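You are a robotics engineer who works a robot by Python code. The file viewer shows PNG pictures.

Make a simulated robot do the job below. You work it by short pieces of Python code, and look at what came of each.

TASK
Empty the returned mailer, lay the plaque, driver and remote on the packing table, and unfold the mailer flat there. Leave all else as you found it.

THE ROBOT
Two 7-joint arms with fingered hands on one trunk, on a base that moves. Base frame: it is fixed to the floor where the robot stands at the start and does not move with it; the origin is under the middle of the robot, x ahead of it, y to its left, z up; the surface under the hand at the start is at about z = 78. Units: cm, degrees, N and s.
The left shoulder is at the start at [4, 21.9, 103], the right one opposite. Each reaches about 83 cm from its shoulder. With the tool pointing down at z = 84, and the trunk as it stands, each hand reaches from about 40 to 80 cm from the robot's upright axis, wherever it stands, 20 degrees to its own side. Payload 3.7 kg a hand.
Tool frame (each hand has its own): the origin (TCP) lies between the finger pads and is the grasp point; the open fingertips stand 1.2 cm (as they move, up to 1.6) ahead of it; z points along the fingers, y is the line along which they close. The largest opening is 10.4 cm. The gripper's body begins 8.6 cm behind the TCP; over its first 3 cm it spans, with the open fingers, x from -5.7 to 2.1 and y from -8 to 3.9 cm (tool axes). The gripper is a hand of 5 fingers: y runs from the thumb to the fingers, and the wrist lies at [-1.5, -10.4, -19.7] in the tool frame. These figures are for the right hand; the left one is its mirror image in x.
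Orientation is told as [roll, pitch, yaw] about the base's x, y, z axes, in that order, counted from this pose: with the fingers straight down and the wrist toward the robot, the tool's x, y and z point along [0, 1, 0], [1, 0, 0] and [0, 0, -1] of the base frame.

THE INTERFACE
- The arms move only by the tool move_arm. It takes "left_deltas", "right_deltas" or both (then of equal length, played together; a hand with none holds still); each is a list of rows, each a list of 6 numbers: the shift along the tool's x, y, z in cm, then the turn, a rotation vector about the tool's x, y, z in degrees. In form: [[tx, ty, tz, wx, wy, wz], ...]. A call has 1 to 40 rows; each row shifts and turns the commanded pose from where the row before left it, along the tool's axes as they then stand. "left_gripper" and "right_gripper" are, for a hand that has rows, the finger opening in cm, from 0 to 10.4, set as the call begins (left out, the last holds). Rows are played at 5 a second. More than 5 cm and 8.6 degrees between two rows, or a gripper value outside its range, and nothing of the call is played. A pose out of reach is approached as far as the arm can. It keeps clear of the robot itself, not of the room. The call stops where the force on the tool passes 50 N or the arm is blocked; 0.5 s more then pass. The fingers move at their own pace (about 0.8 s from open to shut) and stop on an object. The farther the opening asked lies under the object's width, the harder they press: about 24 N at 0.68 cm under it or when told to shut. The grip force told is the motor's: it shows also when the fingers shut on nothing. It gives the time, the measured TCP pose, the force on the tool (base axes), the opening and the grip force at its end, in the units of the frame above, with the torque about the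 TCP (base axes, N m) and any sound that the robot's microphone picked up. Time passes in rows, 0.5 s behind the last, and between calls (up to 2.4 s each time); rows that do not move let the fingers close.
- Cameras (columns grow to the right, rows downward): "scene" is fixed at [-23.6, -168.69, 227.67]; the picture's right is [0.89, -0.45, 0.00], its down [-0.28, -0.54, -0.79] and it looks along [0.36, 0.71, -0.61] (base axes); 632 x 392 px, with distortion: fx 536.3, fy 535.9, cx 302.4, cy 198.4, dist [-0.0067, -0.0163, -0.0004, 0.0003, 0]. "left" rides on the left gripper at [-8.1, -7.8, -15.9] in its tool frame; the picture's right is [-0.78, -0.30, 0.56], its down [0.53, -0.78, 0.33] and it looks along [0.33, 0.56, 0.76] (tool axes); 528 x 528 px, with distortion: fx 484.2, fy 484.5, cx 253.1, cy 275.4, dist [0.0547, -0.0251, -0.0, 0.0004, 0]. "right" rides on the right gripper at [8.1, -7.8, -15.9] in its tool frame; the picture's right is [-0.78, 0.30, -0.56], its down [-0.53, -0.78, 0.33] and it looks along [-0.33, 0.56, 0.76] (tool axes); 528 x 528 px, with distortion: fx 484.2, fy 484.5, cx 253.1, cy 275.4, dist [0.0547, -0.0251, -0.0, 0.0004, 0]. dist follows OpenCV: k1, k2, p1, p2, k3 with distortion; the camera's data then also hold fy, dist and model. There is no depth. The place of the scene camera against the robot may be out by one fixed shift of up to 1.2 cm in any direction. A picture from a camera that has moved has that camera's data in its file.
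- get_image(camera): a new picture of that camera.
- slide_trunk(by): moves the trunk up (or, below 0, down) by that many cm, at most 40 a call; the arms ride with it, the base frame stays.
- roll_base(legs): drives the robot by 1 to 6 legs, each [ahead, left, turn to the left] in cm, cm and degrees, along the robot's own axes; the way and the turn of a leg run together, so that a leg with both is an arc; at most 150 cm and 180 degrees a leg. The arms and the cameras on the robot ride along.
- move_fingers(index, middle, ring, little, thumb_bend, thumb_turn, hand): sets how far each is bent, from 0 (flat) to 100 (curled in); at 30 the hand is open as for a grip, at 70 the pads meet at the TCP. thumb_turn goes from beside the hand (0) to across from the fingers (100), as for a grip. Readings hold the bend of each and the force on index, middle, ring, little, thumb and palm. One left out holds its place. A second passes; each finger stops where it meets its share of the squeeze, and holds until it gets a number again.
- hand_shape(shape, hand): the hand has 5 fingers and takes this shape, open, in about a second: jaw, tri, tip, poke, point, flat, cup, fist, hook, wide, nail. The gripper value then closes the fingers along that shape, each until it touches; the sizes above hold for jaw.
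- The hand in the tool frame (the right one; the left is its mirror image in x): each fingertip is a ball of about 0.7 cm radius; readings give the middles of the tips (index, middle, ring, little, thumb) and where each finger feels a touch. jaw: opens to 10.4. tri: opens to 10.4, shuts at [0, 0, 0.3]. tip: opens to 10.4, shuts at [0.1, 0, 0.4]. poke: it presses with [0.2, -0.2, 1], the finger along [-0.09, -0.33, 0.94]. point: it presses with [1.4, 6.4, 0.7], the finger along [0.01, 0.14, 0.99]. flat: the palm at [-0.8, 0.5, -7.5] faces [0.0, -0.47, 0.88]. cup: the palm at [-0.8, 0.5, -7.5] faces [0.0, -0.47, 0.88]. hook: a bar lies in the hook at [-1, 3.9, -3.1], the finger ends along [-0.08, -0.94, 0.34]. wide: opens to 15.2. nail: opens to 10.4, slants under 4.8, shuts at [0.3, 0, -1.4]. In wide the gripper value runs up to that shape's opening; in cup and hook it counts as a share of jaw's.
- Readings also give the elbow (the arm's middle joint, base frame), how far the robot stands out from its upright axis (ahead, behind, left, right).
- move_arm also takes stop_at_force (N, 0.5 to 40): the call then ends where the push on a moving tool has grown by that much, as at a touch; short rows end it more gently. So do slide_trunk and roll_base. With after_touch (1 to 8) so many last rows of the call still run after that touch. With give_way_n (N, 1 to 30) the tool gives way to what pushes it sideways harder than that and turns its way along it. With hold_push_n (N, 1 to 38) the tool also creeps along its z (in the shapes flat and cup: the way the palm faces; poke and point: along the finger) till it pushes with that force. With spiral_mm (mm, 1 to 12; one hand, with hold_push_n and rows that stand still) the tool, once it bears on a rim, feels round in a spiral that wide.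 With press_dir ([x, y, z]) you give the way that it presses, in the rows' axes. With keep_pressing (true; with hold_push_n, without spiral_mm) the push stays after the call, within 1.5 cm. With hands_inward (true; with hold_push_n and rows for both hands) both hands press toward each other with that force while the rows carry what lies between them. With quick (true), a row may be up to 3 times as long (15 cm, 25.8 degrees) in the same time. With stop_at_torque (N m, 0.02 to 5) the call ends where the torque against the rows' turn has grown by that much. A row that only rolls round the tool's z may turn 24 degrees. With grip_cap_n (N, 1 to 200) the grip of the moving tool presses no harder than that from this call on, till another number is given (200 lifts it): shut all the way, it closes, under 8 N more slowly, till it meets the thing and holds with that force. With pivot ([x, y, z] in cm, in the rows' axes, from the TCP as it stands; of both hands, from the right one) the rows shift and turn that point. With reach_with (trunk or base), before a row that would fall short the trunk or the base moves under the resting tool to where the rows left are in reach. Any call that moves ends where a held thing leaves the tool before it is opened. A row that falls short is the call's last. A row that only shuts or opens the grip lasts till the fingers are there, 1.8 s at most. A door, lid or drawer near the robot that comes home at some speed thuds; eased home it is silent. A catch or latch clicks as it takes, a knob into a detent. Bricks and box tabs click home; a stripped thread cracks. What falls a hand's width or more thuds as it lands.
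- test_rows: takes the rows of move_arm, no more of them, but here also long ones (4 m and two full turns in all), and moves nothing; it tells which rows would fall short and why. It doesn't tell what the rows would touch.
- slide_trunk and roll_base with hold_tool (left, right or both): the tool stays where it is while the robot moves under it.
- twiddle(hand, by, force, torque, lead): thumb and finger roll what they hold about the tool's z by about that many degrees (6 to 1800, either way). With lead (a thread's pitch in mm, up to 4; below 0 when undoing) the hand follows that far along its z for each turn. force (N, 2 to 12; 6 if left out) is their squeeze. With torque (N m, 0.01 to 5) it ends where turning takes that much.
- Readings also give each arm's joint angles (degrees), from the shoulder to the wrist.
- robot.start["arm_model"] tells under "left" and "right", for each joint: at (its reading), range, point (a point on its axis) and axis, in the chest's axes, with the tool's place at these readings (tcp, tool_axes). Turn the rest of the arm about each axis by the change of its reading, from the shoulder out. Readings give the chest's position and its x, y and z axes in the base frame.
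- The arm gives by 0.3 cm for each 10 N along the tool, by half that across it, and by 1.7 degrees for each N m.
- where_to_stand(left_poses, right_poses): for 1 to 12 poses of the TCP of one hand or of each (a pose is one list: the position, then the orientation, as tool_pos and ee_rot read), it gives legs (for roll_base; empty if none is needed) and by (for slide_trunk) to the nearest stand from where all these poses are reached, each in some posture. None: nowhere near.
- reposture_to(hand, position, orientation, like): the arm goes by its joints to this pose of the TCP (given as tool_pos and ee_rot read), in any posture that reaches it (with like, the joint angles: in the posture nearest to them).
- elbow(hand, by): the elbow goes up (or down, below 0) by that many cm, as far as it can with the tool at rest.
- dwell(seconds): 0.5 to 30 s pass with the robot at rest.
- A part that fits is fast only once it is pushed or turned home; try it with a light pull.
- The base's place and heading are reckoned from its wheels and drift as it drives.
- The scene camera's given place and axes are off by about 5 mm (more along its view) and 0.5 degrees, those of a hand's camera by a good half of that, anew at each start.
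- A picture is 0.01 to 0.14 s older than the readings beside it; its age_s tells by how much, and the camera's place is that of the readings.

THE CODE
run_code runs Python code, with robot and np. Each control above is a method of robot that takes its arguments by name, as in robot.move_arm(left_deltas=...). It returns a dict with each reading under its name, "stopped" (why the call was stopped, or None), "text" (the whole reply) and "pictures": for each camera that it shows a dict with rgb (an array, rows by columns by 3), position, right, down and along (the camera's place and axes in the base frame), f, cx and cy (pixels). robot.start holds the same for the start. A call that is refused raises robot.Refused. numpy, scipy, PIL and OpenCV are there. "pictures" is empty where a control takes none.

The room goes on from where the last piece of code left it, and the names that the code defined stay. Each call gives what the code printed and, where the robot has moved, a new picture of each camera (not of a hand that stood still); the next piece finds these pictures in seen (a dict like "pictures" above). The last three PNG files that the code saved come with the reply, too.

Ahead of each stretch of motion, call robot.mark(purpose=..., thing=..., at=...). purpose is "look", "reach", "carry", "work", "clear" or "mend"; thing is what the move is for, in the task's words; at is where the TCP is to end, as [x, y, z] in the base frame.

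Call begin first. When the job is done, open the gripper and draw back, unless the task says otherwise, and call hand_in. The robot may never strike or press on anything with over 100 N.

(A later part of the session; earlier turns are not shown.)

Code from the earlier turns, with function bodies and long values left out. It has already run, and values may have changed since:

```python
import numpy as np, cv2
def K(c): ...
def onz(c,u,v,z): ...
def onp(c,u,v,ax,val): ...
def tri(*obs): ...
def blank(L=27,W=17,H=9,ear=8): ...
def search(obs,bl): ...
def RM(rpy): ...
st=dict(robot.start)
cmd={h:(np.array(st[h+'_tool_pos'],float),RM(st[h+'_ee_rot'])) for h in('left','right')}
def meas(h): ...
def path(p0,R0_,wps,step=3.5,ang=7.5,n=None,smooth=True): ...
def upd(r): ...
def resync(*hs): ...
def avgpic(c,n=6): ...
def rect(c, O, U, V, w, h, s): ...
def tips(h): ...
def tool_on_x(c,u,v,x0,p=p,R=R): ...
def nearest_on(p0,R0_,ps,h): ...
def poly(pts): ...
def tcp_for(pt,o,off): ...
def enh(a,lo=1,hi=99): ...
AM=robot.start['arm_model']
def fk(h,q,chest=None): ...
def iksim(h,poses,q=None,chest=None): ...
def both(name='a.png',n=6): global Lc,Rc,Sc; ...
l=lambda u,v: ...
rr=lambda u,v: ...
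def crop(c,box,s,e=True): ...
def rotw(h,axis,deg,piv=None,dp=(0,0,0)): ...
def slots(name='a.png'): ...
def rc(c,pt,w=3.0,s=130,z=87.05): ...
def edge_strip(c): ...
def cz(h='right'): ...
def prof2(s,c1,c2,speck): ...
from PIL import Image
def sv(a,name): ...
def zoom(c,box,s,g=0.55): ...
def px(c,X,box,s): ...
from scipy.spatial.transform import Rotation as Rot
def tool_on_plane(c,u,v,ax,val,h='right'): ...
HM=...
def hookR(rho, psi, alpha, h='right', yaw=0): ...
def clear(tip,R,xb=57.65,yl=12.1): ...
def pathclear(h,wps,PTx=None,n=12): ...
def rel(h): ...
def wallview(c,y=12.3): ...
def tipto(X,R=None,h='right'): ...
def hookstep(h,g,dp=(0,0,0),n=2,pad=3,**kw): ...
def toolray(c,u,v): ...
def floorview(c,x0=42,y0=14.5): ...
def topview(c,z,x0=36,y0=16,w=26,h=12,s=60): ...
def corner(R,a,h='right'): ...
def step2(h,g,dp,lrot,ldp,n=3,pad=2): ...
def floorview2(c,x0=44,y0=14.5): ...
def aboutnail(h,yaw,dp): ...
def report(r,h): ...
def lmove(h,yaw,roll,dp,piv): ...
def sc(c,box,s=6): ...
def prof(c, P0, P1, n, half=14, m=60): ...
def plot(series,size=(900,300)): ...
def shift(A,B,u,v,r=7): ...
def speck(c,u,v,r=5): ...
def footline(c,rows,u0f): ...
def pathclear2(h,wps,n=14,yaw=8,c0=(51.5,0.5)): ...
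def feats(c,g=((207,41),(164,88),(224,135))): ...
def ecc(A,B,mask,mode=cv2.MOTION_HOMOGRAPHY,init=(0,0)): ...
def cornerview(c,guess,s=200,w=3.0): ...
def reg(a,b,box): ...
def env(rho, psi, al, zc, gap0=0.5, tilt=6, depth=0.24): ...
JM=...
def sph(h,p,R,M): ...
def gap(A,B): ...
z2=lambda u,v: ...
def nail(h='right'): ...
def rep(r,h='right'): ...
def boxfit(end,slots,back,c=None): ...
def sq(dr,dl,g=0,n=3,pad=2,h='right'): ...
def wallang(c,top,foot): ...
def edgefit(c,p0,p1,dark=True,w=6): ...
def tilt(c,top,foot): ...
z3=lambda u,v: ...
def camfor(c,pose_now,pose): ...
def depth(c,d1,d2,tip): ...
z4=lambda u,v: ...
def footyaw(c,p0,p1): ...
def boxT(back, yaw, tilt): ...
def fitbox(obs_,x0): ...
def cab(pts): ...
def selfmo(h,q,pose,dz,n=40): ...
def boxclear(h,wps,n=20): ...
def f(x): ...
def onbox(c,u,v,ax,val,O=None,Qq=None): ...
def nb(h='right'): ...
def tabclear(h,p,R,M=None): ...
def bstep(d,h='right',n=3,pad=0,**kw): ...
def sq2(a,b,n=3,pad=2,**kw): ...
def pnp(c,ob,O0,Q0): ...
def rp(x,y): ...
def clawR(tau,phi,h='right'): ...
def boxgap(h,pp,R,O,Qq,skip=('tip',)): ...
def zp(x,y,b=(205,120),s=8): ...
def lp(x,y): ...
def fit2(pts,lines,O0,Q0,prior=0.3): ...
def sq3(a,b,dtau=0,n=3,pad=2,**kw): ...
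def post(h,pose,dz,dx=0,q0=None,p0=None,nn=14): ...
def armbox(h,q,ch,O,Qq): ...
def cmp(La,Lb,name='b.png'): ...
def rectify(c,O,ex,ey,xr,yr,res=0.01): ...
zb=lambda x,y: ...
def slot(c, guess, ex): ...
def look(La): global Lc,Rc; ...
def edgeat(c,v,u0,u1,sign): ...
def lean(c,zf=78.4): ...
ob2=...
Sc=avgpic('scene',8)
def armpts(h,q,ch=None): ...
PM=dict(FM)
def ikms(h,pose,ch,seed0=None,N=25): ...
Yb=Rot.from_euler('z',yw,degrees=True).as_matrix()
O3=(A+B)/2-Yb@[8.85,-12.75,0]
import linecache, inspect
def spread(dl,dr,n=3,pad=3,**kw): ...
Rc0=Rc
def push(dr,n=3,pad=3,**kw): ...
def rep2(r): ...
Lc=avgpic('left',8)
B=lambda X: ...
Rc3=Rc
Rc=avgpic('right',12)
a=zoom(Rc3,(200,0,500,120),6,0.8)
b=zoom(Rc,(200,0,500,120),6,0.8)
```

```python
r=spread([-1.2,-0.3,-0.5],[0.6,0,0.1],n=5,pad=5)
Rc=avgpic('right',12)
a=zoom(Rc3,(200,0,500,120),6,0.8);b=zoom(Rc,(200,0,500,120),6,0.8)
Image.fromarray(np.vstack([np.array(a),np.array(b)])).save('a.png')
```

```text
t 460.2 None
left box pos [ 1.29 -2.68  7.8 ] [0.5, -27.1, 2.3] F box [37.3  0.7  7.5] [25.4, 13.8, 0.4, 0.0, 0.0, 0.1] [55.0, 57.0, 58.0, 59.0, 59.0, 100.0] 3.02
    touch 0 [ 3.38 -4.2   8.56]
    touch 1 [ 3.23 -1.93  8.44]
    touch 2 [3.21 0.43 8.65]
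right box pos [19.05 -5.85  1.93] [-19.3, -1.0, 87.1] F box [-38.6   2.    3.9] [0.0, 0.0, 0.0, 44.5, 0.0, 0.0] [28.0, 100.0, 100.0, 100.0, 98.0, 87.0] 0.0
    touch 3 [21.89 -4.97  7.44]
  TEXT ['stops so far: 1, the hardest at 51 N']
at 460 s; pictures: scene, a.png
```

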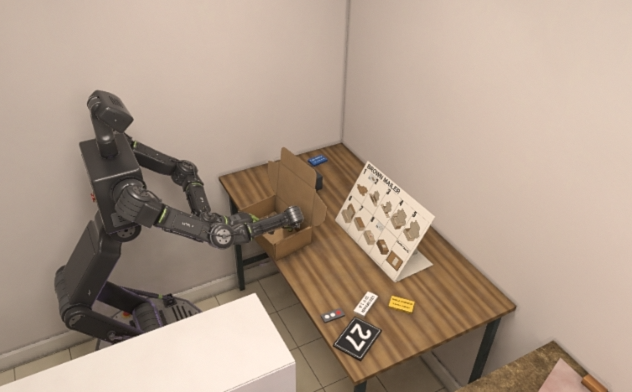

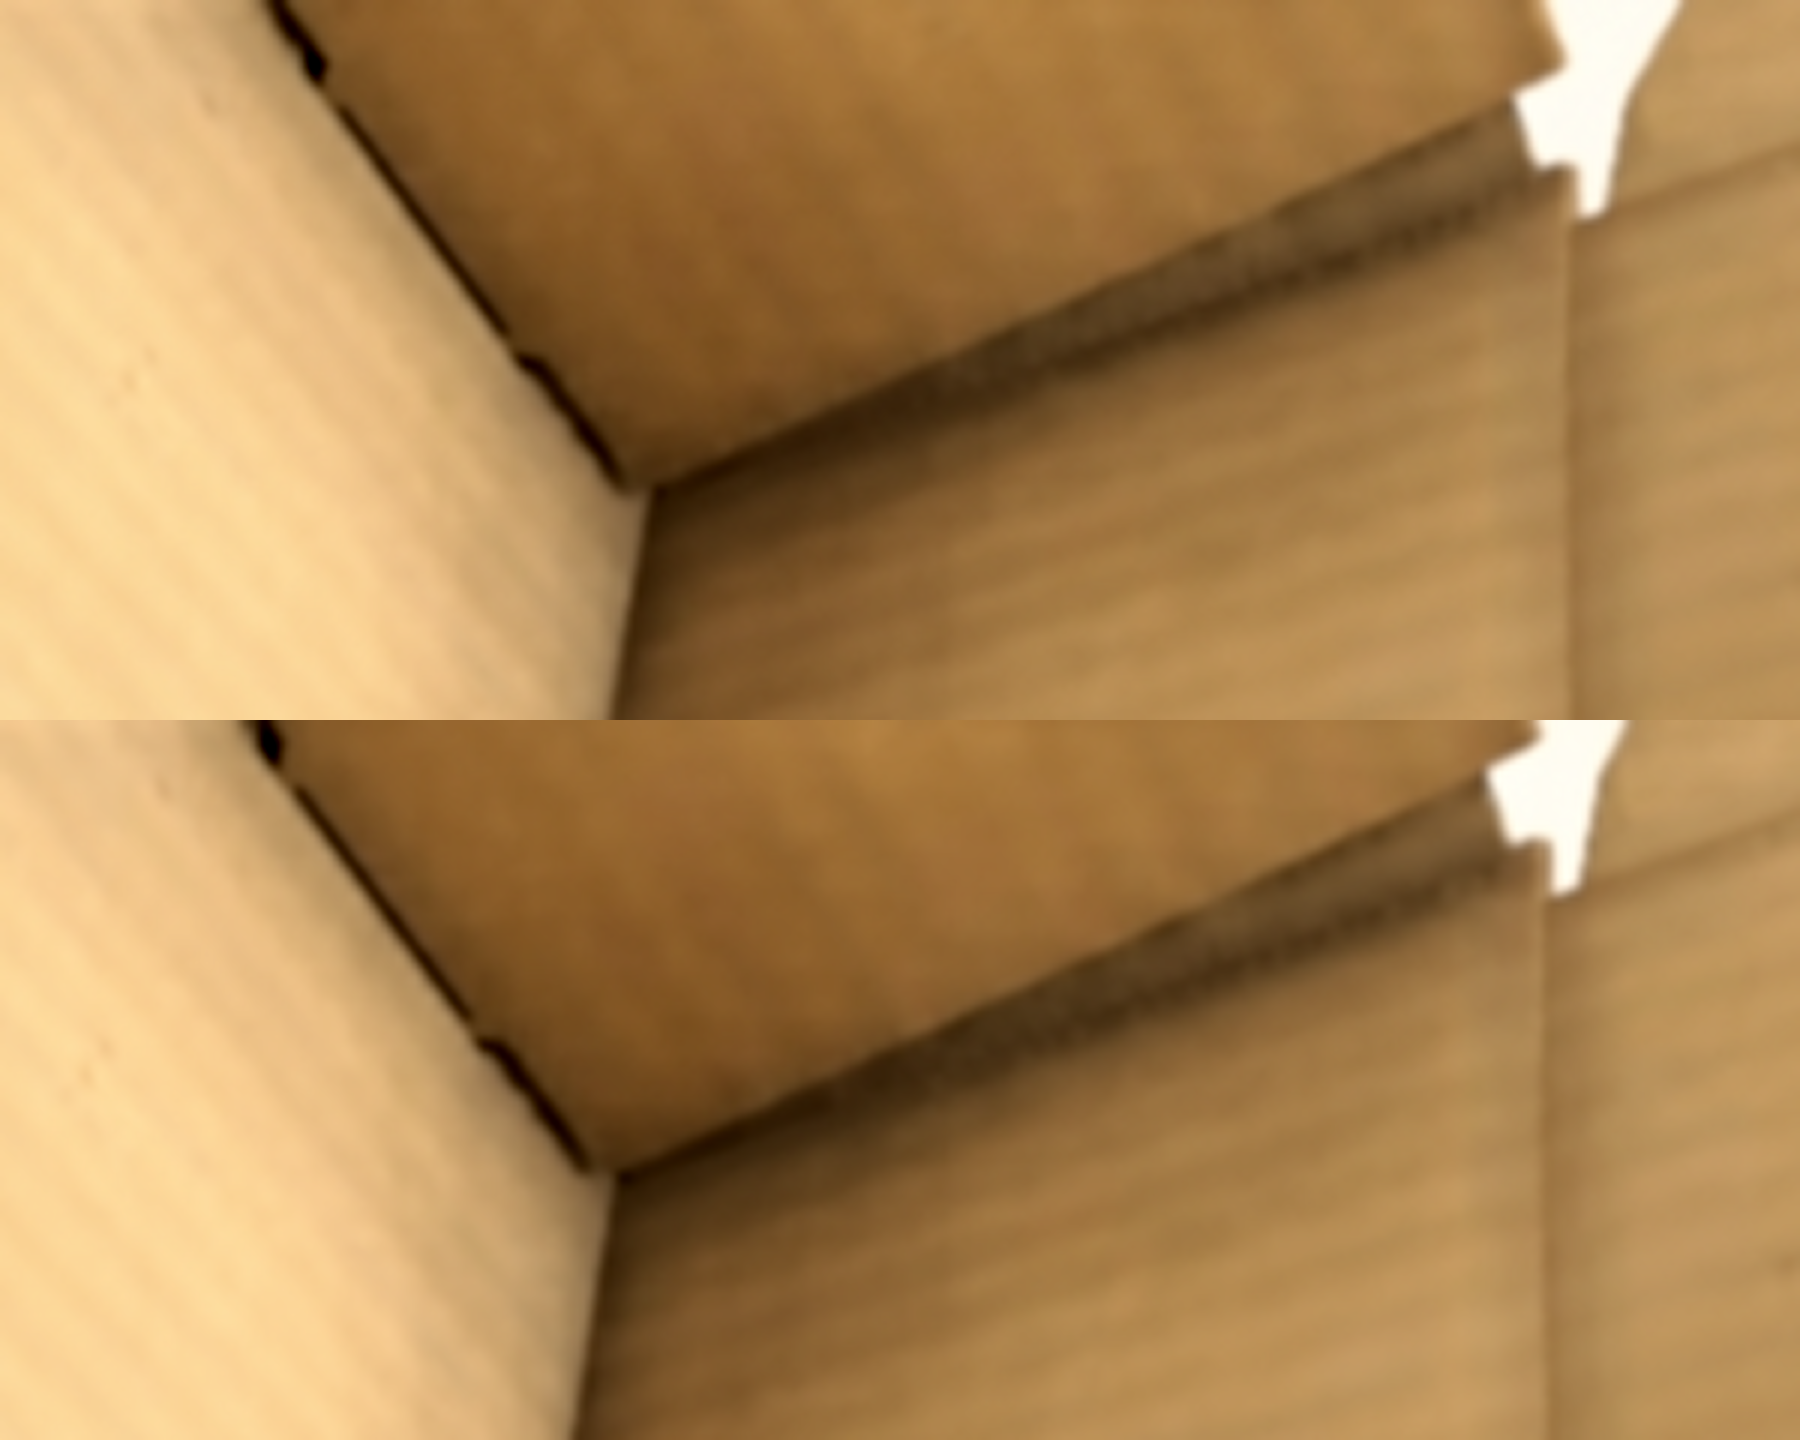

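```python
r=spread([-0.3,0,0.1],[0.35,0,0.1],n=2,pad=0)
if not r['stopped']:
    r=robot.dwell(seconds=4);upd(r);rep2(r)
Rc=avgpic('right',12)
a=zoom(Rc3,(200,0,500,120),6,0.8);b=zoom(Rc,(200,0,500,120),6,0.8)
Image.fromarray(np.vstack([np.array(a),np.array(b)])).save('a.png')
both('b.png')
```

```text
t 461.3 stopped in row 2 (right hand): the force on the tool passed its limit at 52 N (the readings are from after the stop); the commanded pose is now the measured one
left box pos [ 2.12 -2.83  7.99] [0.6, -27.5, 2.0] F box [20.5 -4.2  1. ] [12.9, 8.3, 0.0, 0.0, 0.1, 0.1] [70.0, 71.0, 58.0, 59.0, 59.0, 100.0] 2.57
    touch 0 [ 2.72 -3.29  8.27]
    touch 1 [ 2.68 -1.88  8.46]
right box pos [18.79 -6.29  1.44] [-20.6, -1.2, 87.5] F box [-21.    2.5   1.9] [0.0, 0.1, 0.1, 22.4, 0.7, 0.1] [28.0, 100.0, 99.0, 99.0, 98.0, 87.0] 0.0
    touch 3 [21.86 -5.37  6.99]
    touch 4 [15.55 -8.24  4.99]
  TEXT ['stops so far: 2, the hardest at 52 N', 'stopped in row 2 (right hand): the force on the tool passed its limit at 52 N (the readings are from after the stop); the commanded pose is now the measured one']
at 461 s; hardest force stop 52 N; pictures: scene, right, left, a.png, b.png
```

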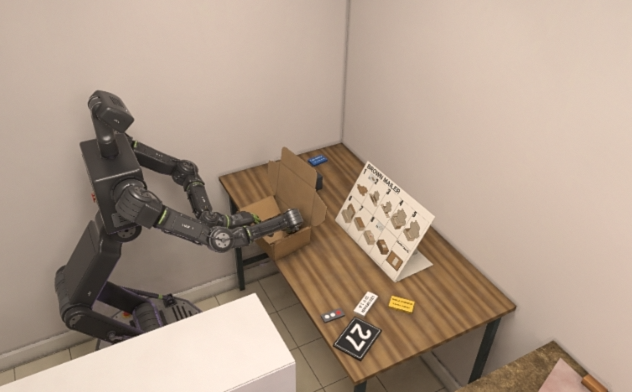

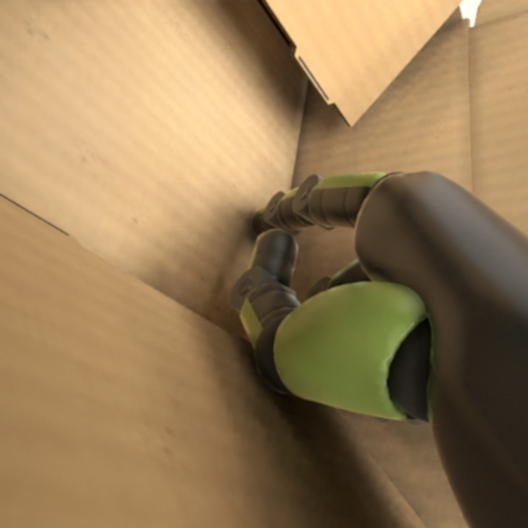

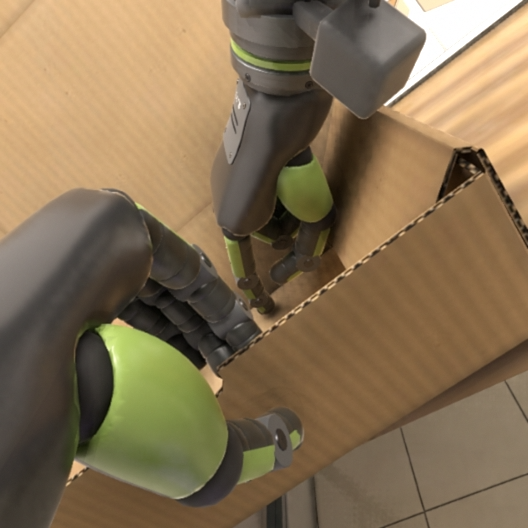

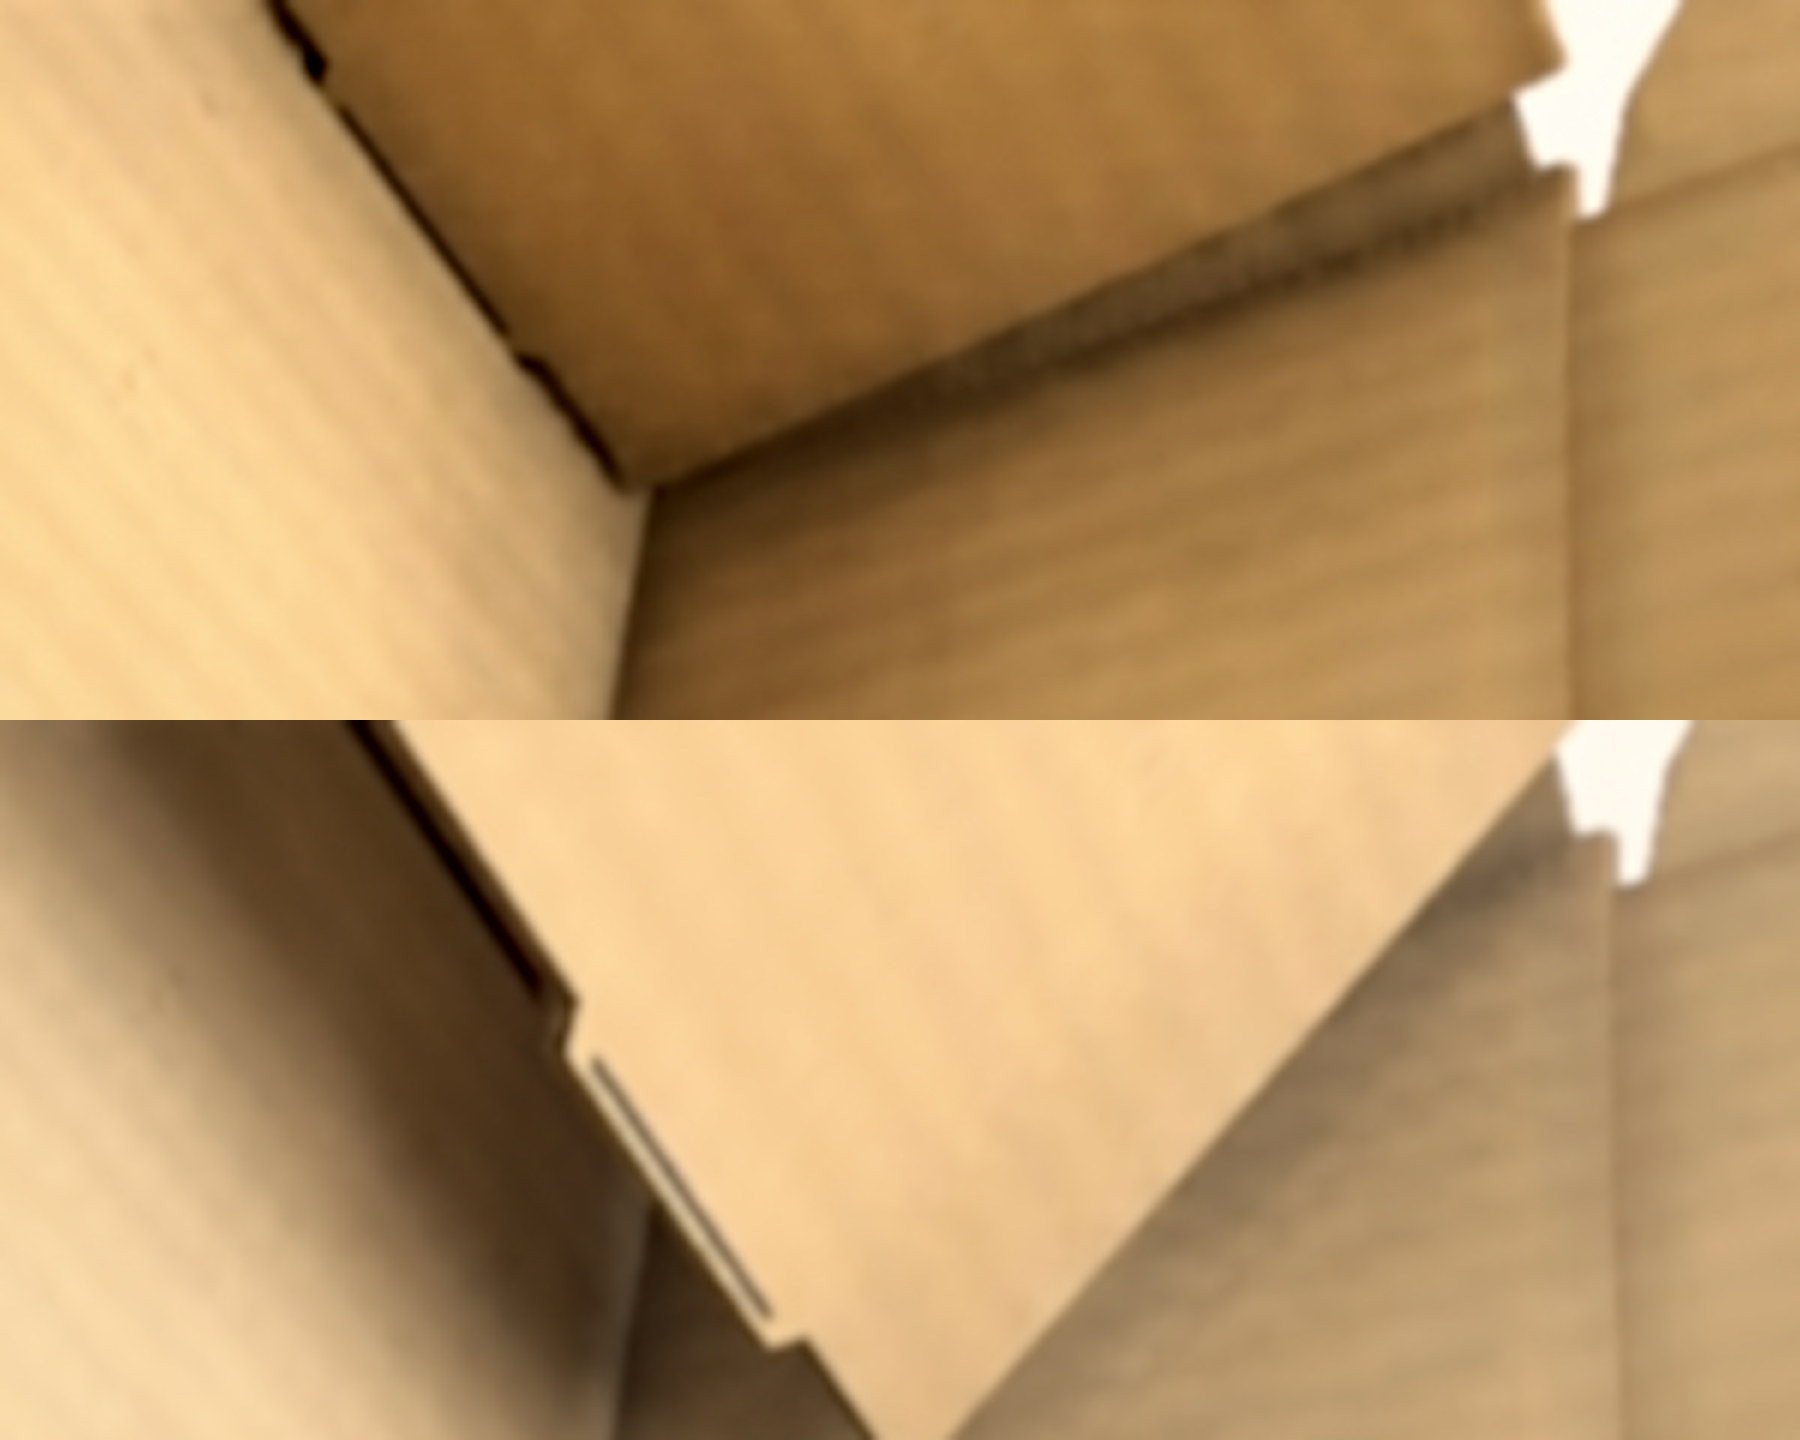

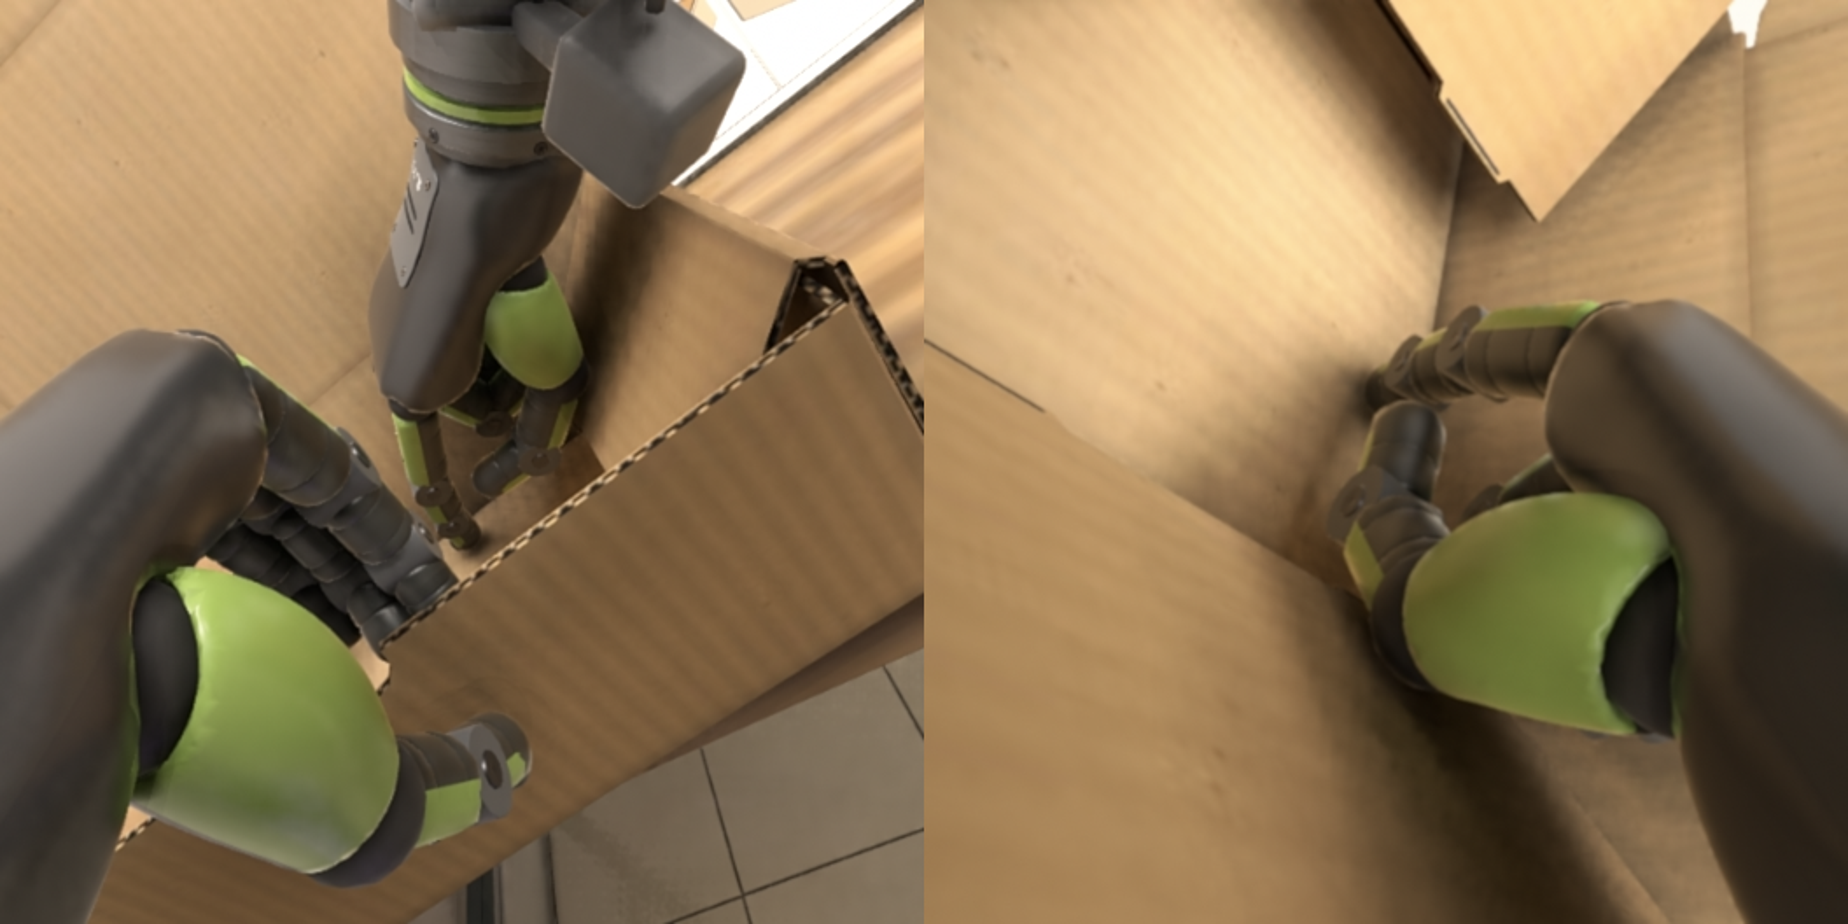

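```python
resync()
S0=robot.start['pictures']['scene']
Image.fromarray(S0['rgb']).resize((1580,980),Image.BICUBIC).save('a.png')
print(ob2)
Image.fromarray(np.asarray(rect(Sc,(110,45,77.95),(0,-1,0),(-1,0,0),140,105,9))).save('b.png')
```

```text
{'card': [(68.7, -14.7), (71.1, -59), (92, -57.6), (89.6, -13.5)], 'dark': [(62.5, 6), (77, 6.3), (77, 20), (62.5, 19)], 'led': [(78, 24), (89, 24), (89, 33), (78, 33)], 'yel': [(61.5, -62.5), (73, -62.5), (73, -74), (61.5, -74)], 'goods': [(38, -57.5), (61, -57.3), (61, -85), (36, -85)]}
at 461 s; pictures: a.png, b.png
```

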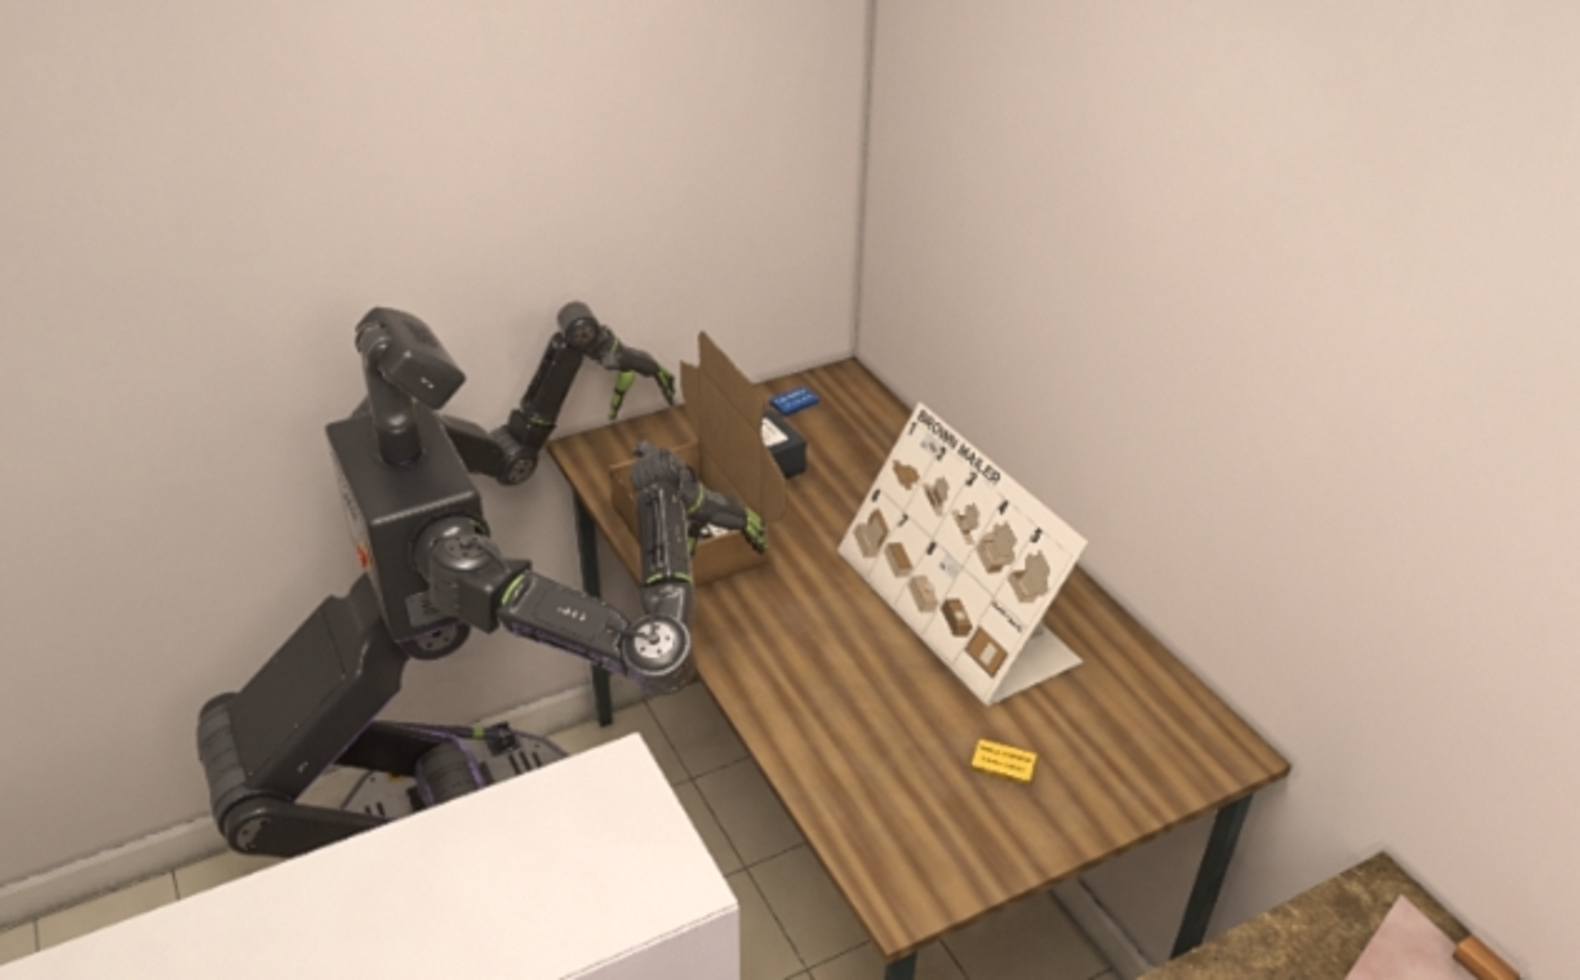

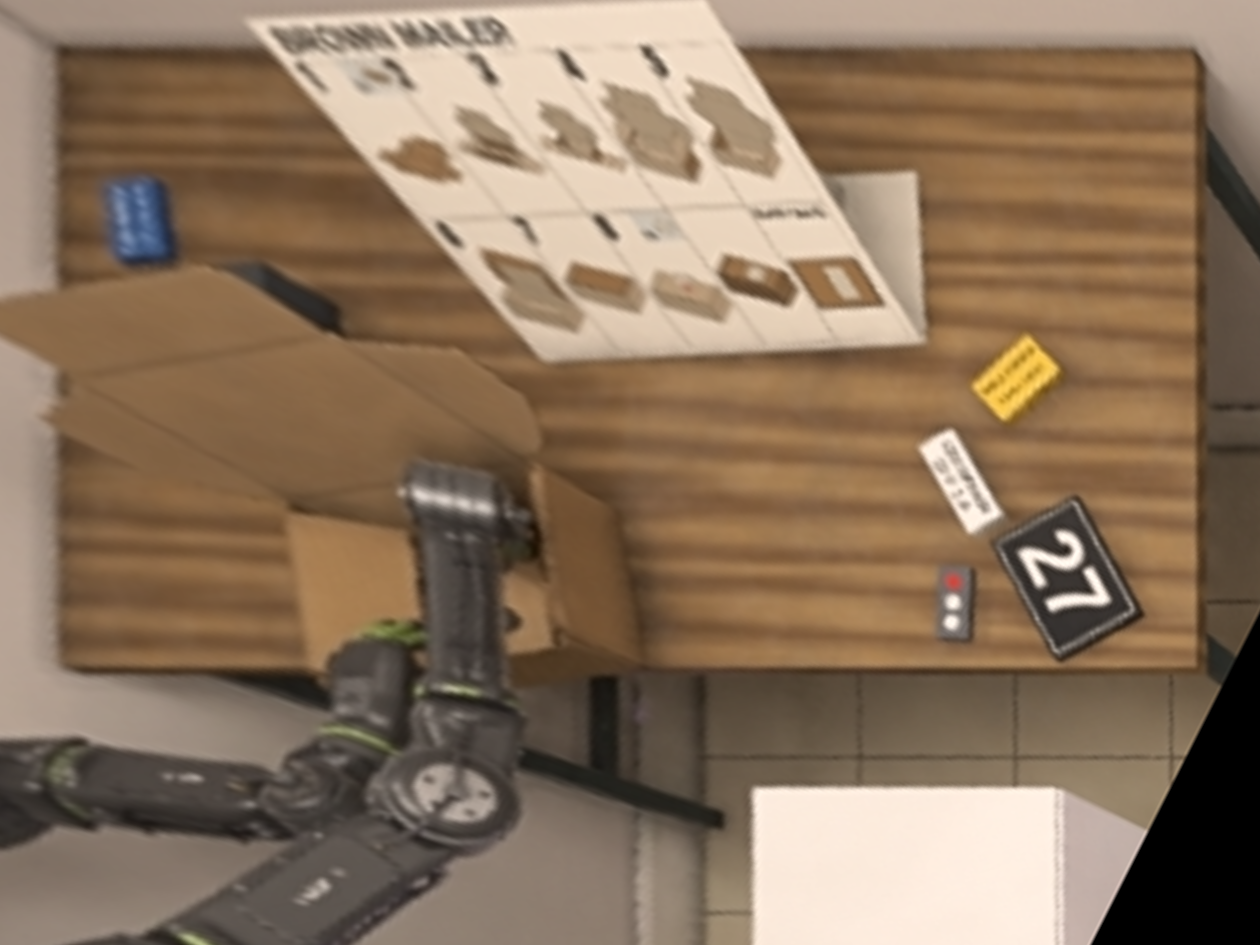

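```python
r=spread([-0.7,0,0],[0.7,0,0.25],n=5,pad=0,left_gripper=1.0,stop_at_force=16)
both('a.png')
```

```text
t 463.2 stopped in row 5 (left hand): the force on the tool changed by as much as was asked; the commanded pose now lies on the row's line, as far along as the tool got
left box pos [ 1.95 -2.85  8.05] [0.3, -27.8, 2.2] F box [ 6.5 -0.9  4.9] [12.8, 6.2, 1.4, 0.0, 14.0, 0.0] [60.0, 62.0, 68.0, 68.0, 77.0, 100.0] 1.29
    touch 0 [ 3.42 -3.57  8.42]
    touch 1 [ 3.25 -2.05  8.38]
    touch 2 [3.23 0.23 8.27]
    touch 4 [ 2.97 -2.81  8.64]
right box pos [19.14 -6.03  1.48] [-20.0, -0.9, 87.3] F box [-9.7  1.2  0.7] [0.2, 0.1, 0.0, 8.6, 0.2, 0.1] [28.0, 100.0, 100.0, 100.0, 99.0, 87.0] 0.0
    touch 3 [22.38 -5.32  7.08]
  TEXT ['stops so far: 2, the hardest at 52 N', "stopped in row 5 (left hand): the force on the tool changed by as much as was asked; the commanded pose now lies on the row's line, as far along as the tool got"]
at 463 s; pictures: scene, right, left, a.png
```

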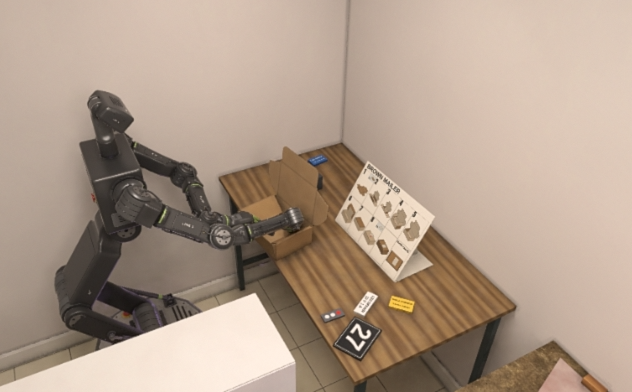

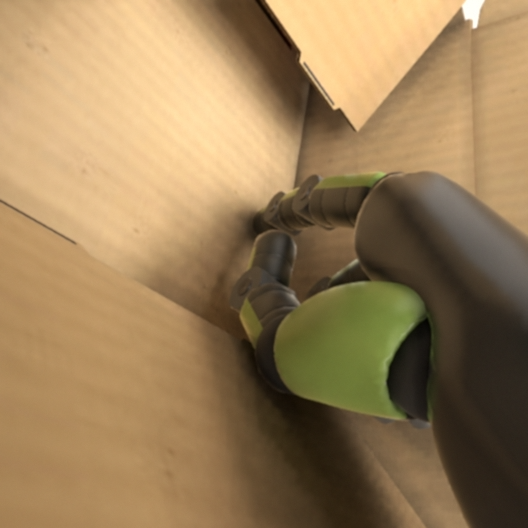

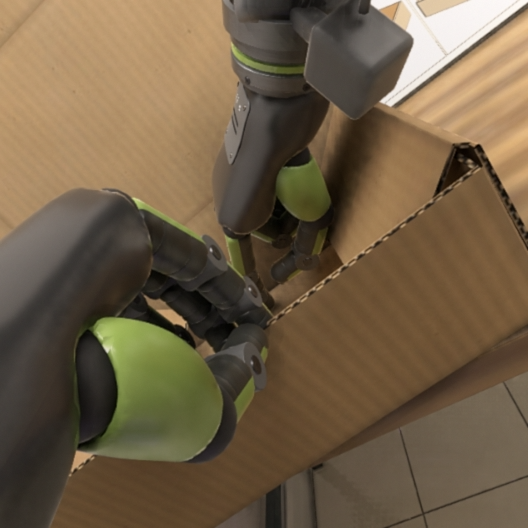

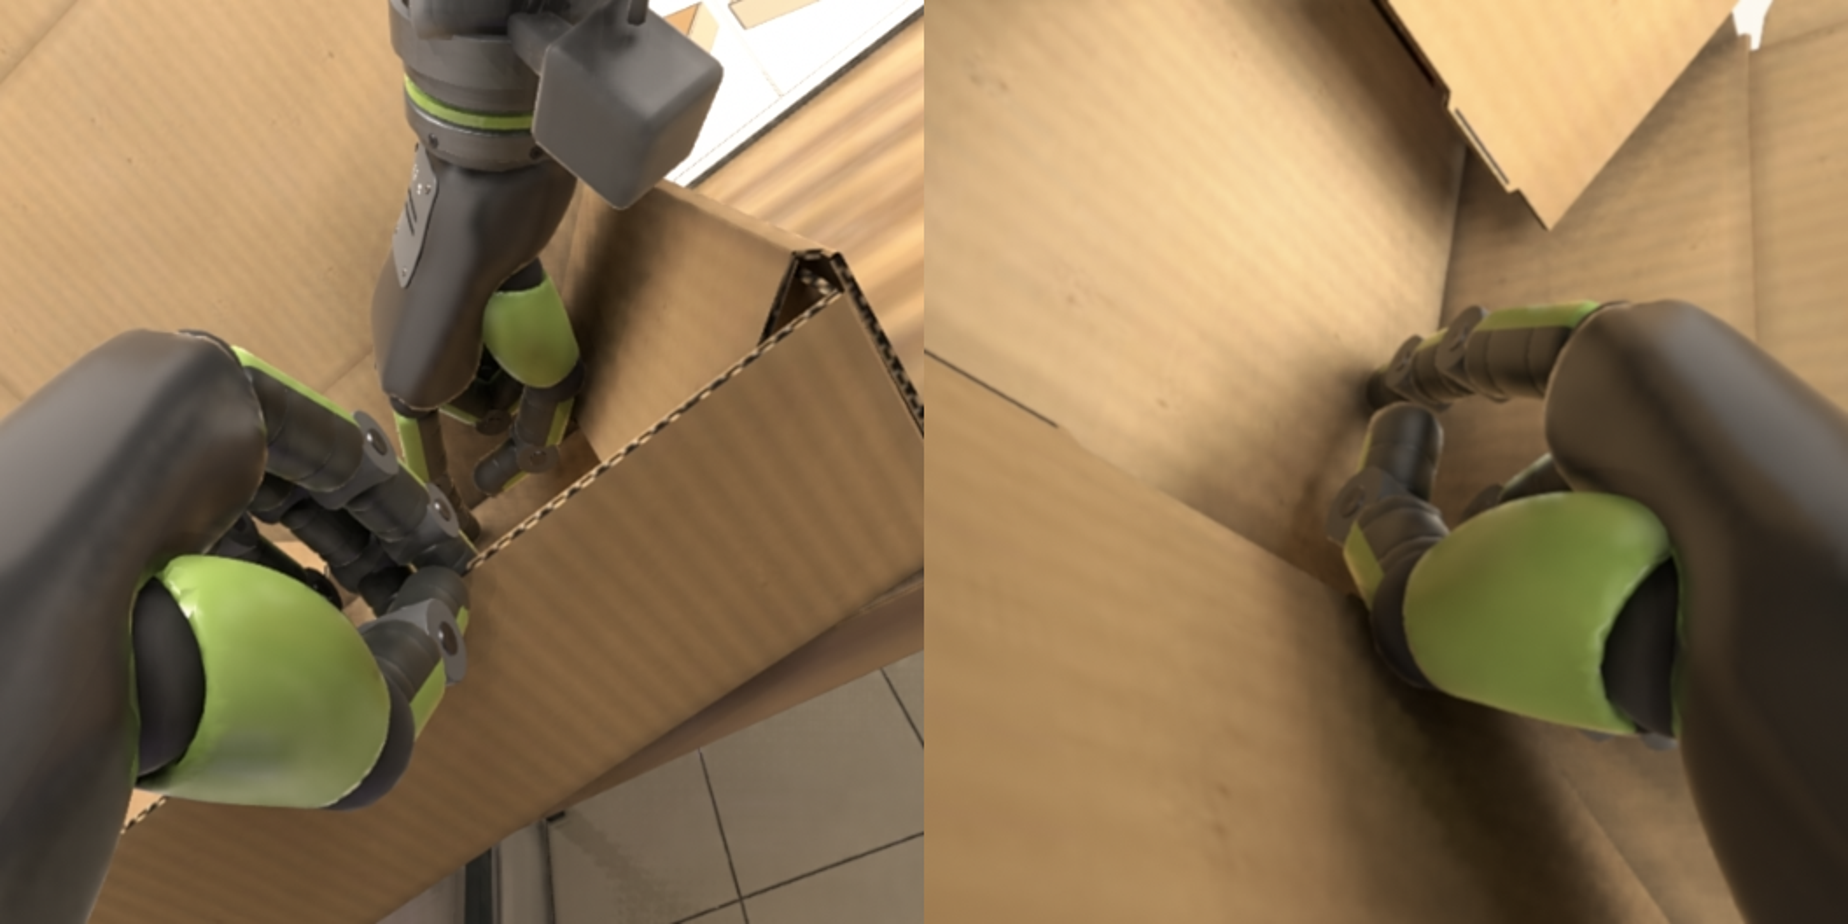

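```python
print(cmd['left'][0],meas('left')[0],cmd['right'][0],meas('right')[0])
print('back edge',B(onz(Rc,*rp(1462,155),78.19)),B(onz(Rc,*rp(1443,305),78.19)))
print('left foot corner',B(onp(Rc,*rp(1549,230),2,78+3.0)),B(onp(Rc,*rp(1549,230),2,78+3.5)),B(onp(Rc,*rp(1549,230),2,78+4.0)))
print('left foot',B(onp(Rc,*rp(1387,0),2,78+3.5)))
print('front top',B(onz(Lc,*lp(838,292),86.95)),B(onz(Lc,*lp(475,565),86.95)),B(onz(Lc,*lp(125,830),86.95)))
print('right ridge front',B(onz(Lc,*lp(835,254),87.05)), 'ridge inner',B(onz(Lc,*lp(797,255),87.6)),B(onz(Lc,*lp(668,182),87.6)))
print('lid crease',B(onp(Rc,*rp(1752,50),2,87.0)),B(onp(Rc,*rp(1757,320),2,87.0)))
print('right foot',B(onz(Rc,*rp(926,345),81.0)),B(onz(Rc,*rp(1330,585),81.0)))
print(tips('right')[0],B(tips('right')[0]))
for nm,M in (('PM',PM),('JM',JM),('HM',HM)): print(nm,M)
res_=search(ob2,blank());print(sorted(res_,key=lambda x:-x[1])[:14])
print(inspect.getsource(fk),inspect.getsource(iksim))
```

```text
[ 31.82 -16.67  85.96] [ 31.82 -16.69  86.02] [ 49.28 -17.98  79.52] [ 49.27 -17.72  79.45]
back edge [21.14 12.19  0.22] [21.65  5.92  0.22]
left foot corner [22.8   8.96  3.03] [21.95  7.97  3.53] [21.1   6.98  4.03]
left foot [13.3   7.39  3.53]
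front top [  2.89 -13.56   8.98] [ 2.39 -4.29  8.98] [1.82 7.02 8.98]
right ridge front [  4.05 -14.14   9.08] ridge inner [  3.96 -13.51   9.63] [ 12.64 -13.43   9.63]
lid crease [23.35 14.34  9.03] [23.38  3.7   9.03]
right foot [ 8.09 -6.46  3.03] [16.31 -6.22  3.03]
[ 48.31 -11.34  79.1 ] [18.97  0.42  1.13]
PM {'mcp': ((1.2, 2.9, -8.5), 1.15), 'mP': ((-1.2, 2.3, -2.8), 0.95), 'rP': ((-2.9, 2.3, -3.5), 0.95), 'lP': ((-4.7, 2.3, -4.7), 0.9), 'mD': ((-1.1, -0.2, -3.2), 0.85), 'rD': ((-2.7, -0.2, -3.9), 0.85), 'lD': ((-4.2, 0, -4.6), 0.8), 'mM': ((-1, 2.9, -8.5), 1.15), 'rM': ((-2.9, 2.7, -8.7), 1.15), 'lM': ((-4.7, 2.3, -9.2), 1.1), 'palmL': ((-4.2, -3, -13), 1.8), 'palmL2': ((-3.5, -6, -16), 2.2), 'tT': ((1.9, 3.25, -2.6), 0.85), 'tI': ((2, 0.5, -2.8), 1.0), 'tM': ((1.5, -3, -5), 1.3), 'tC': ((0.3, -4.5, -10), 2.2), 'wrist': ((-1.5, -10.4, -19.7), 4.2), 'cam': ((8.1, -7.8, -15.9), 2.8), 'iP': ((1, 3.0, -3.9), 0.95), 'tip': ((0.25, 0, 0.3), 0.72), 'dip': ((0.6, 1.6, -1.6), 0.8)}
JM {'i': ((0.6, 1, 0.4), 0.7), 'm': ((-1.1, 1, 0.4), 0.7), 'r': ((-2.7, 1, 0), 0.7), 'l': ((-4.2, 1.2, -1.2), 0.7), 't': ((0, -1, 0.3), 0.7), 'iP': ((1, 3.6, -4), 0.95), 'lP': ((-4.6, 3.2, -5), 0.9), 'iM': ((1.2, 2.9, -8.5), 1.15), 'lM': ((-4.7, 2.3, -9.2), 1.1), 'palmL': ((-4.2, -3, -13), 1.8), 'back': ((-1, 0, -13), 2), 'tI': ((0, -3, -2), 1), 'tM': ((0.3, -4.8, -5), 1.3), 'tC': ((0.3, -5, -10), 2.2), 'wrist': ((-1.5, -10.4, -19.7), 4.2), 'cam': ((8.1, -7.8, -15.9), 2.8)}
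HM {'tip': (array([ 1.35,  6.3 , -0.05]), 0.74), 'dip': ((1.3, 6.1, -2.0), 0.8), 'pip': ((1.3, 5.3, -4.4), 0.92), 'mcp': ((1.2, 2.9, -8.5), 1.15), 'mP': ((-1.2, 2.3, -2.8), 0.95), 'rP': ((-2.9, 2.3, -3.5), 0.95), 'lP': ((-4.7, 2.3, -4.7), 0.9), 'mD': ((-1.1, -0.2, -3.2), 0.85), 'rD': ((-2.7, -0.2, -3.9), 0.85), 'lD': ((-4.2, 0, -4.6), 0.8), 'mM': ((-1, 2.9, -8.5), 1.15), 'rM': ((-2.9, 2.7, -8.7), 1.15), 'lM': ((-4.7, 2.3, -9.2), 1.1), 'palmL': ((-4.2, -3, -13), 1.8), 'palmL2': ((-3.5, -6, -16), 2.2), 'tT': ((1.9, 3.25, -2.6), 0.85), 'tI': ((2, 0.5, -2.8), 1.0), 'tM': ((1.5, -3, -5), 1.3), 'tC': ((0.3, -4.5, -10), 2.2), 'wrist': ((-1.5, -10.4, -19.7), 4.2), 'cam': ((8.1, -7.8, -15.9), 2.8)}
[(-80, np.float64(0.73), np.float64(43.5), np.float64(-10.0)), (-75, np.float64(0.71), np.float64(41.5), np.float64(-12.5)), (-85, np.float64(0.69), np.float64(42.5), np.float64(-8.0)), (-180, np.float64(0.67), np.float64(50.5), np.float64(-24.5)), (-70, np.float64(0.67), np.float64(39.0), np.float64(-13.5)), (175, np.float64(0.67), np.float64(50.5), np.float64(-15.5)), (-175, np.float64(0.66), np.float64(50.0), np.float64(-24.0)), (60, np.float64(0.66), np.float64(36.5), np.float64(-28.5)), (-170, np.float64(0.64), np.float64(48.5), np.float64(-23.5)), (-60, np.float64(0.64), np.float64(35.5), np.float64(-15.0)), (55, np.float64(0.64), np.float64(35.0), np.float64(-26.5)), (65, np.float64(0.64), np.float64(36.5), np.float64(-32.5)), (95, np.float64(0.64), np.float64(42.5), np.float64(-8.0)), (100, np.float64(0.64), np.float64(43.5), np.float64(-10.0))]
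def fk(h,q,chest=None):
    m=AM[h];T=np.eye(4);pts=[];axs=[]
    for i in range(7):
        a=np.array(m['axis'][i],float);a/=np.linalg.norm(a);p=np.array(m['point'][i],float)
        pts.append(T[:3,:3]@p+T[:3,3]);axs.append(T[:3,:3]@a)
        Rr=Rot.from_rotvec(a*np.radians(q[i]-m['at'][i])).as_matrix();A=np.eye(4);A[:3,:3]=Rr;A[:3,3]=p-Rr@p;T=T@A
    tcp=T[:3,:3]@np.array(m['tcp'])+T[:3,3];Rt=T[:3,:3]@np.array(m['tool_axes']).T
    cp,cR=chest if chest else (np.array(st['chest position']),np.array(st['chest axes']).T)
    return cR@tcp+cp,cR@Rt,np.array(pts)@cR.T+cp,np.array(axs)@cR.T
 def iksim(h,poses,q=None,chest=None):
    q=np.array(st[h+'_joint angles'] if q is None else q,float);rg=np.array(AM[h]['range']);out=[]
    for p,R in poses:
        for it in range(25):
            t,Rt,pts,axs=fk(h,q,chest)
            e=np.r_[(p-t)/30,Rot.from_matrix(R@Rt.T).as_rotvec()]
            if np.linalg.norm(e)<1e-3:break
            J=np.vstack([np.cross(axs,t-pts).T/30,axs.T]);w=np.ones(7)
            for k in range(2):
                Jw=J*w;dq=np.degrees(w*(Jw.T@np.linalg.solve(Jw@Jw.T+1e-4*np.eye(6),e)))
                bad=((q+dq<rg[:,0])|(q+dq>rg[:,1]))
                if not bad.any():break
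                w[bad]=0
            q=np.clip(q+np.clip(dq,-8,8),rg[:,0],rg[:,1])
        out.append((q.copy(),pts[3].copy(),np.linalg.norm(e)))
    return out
at 463 s; pictures: none, as the robot has not moved
```

```python
def Rz(a): return Rot.from_euler('z',a,degrees=True).as_matrix()
def Rx(a): return Rot.from_euler('x',a,degrees=True).as_matrix()
def Ry(a): return Rot.from_euler('y',a,degrees=True).as_matrix()
O4=O3+Yb@[3.9,0.8,0];Y4=Rz(8.0);print(O4)
B4=lambda X:(Y4.T@(np.array(X)-O4)).round(2)
def pokeP(h,X,R):  # TCP pose that puts the poke tip centre at X (base)
    return (np.array(X,float)-R@(np.array([0.25,0,0.3])*([1,1,1] if h=='right' else [-1,1,1])),R)
def rollR(h,tau,yaw=90,lean=0):
    s=1 if h=='left' else -1
    return Y4@Ry(lean)@Rx(s*tau)@RM([0,0,-s*yaw])
sweep=[(4.6,11),(4.9,1.6),(7.9,1.5),(6.7,3.7),(6.0,6.0),(5.9,8.5),(8.6,10.6),(13.45,11.7),(18.2,10.5),(21.8,7.9),(25.3,7.0),(27.9,5.4),(29.6,2.8),(30,1.1)]
print(AM['left']['range'])
for tau,yaw,lean in ((25,90,0),(25,70,0),(25,70,-15),(25,55,-15),(20,90,-15)):
    R=rollR('left',tau,yaw,lean)
    W=[(cmd['left'][0]+[0,2,5],None)]+[pokeP('left',O4+Y4@[6.5,y,z],R) for y,z in sweep]
    P=path(*cmd['left'],W);o=iksim('left',P)
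    print(tau,yaw,lean,len(P),'err',round(max(x[2] for x in o),3),'elbow y max',max(x[1][1] for x in o).round(1))
    for i in (len(P)//2,-1): print('   ',o[i][0].round(),o[i][1].round())
    print('   gap',min(gap(sph('left',*p,PM),sph('right',*meas('right'),HM))[0] for p in P))
```

```text
[ 33.3  -12.83  77.97]
[[-66.0, 170.0], [-23.0, 147.0], [-147.0, 147.0], [2.0, 144.0], [-164.0, 164.0], [-115.0, 115.0], [-172.0, 172.0]]
25 90 0 29 err 0.014 elbow y max 38.8
    [ 80. -23. -81.  18.  83. -76. -43.] [ 17.  11. 113.]
    [ 73.  28. -93.  75.  86. -66. -36.] [ 17.  39. 109.]
   gap (1.3, 'lM', 'mcp')
25 70 0 27 err 0.001 elbow y max 40.6
    [ 74. -14. -83.  40.  66. -71.  -9.] [ 18.  16. 110.]
    [ 66.  32. -83.  85.  64. -68. -10.] [ 15.  41. 106.]
   gap (2.1, 'rM', 'mcp')
25 70 -15 26 err 0.0 elbow y max 42.6
    [ 72.  -7. -92.  59.  48. -66.  10.] [ 19.  19. 108.]
    [ 68.  36. -93.  98.  44. -61.   8.] [ 14.  43. 108.]
   gap (3.4, 'rM', 'mcp')
25 55 -15 24 err 0.0 elbow y max 42.5
    [ 68.  -6. -92.  64.  35. -71.  29.] [ 18.  20. 106.]
    [ 65.  36. -93. 102.  31. -66.  28.] [ 14.  42. 106.]
   gap (3.9, 'mM', 'mcp')
20 90 -15 28 err 0.001 elbow y max 43.0
    [ 78.  -6. -92.  56.  71. -62. -18.] [ 20.  20. 111.]
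    [ 72.  37. -95.  92.  67. -53. -23.] [ 15.  43. 109.]
   gap (3.2, 'lP', 'mcp')
at 463 s; pictures: none, as the robot has not moved
```

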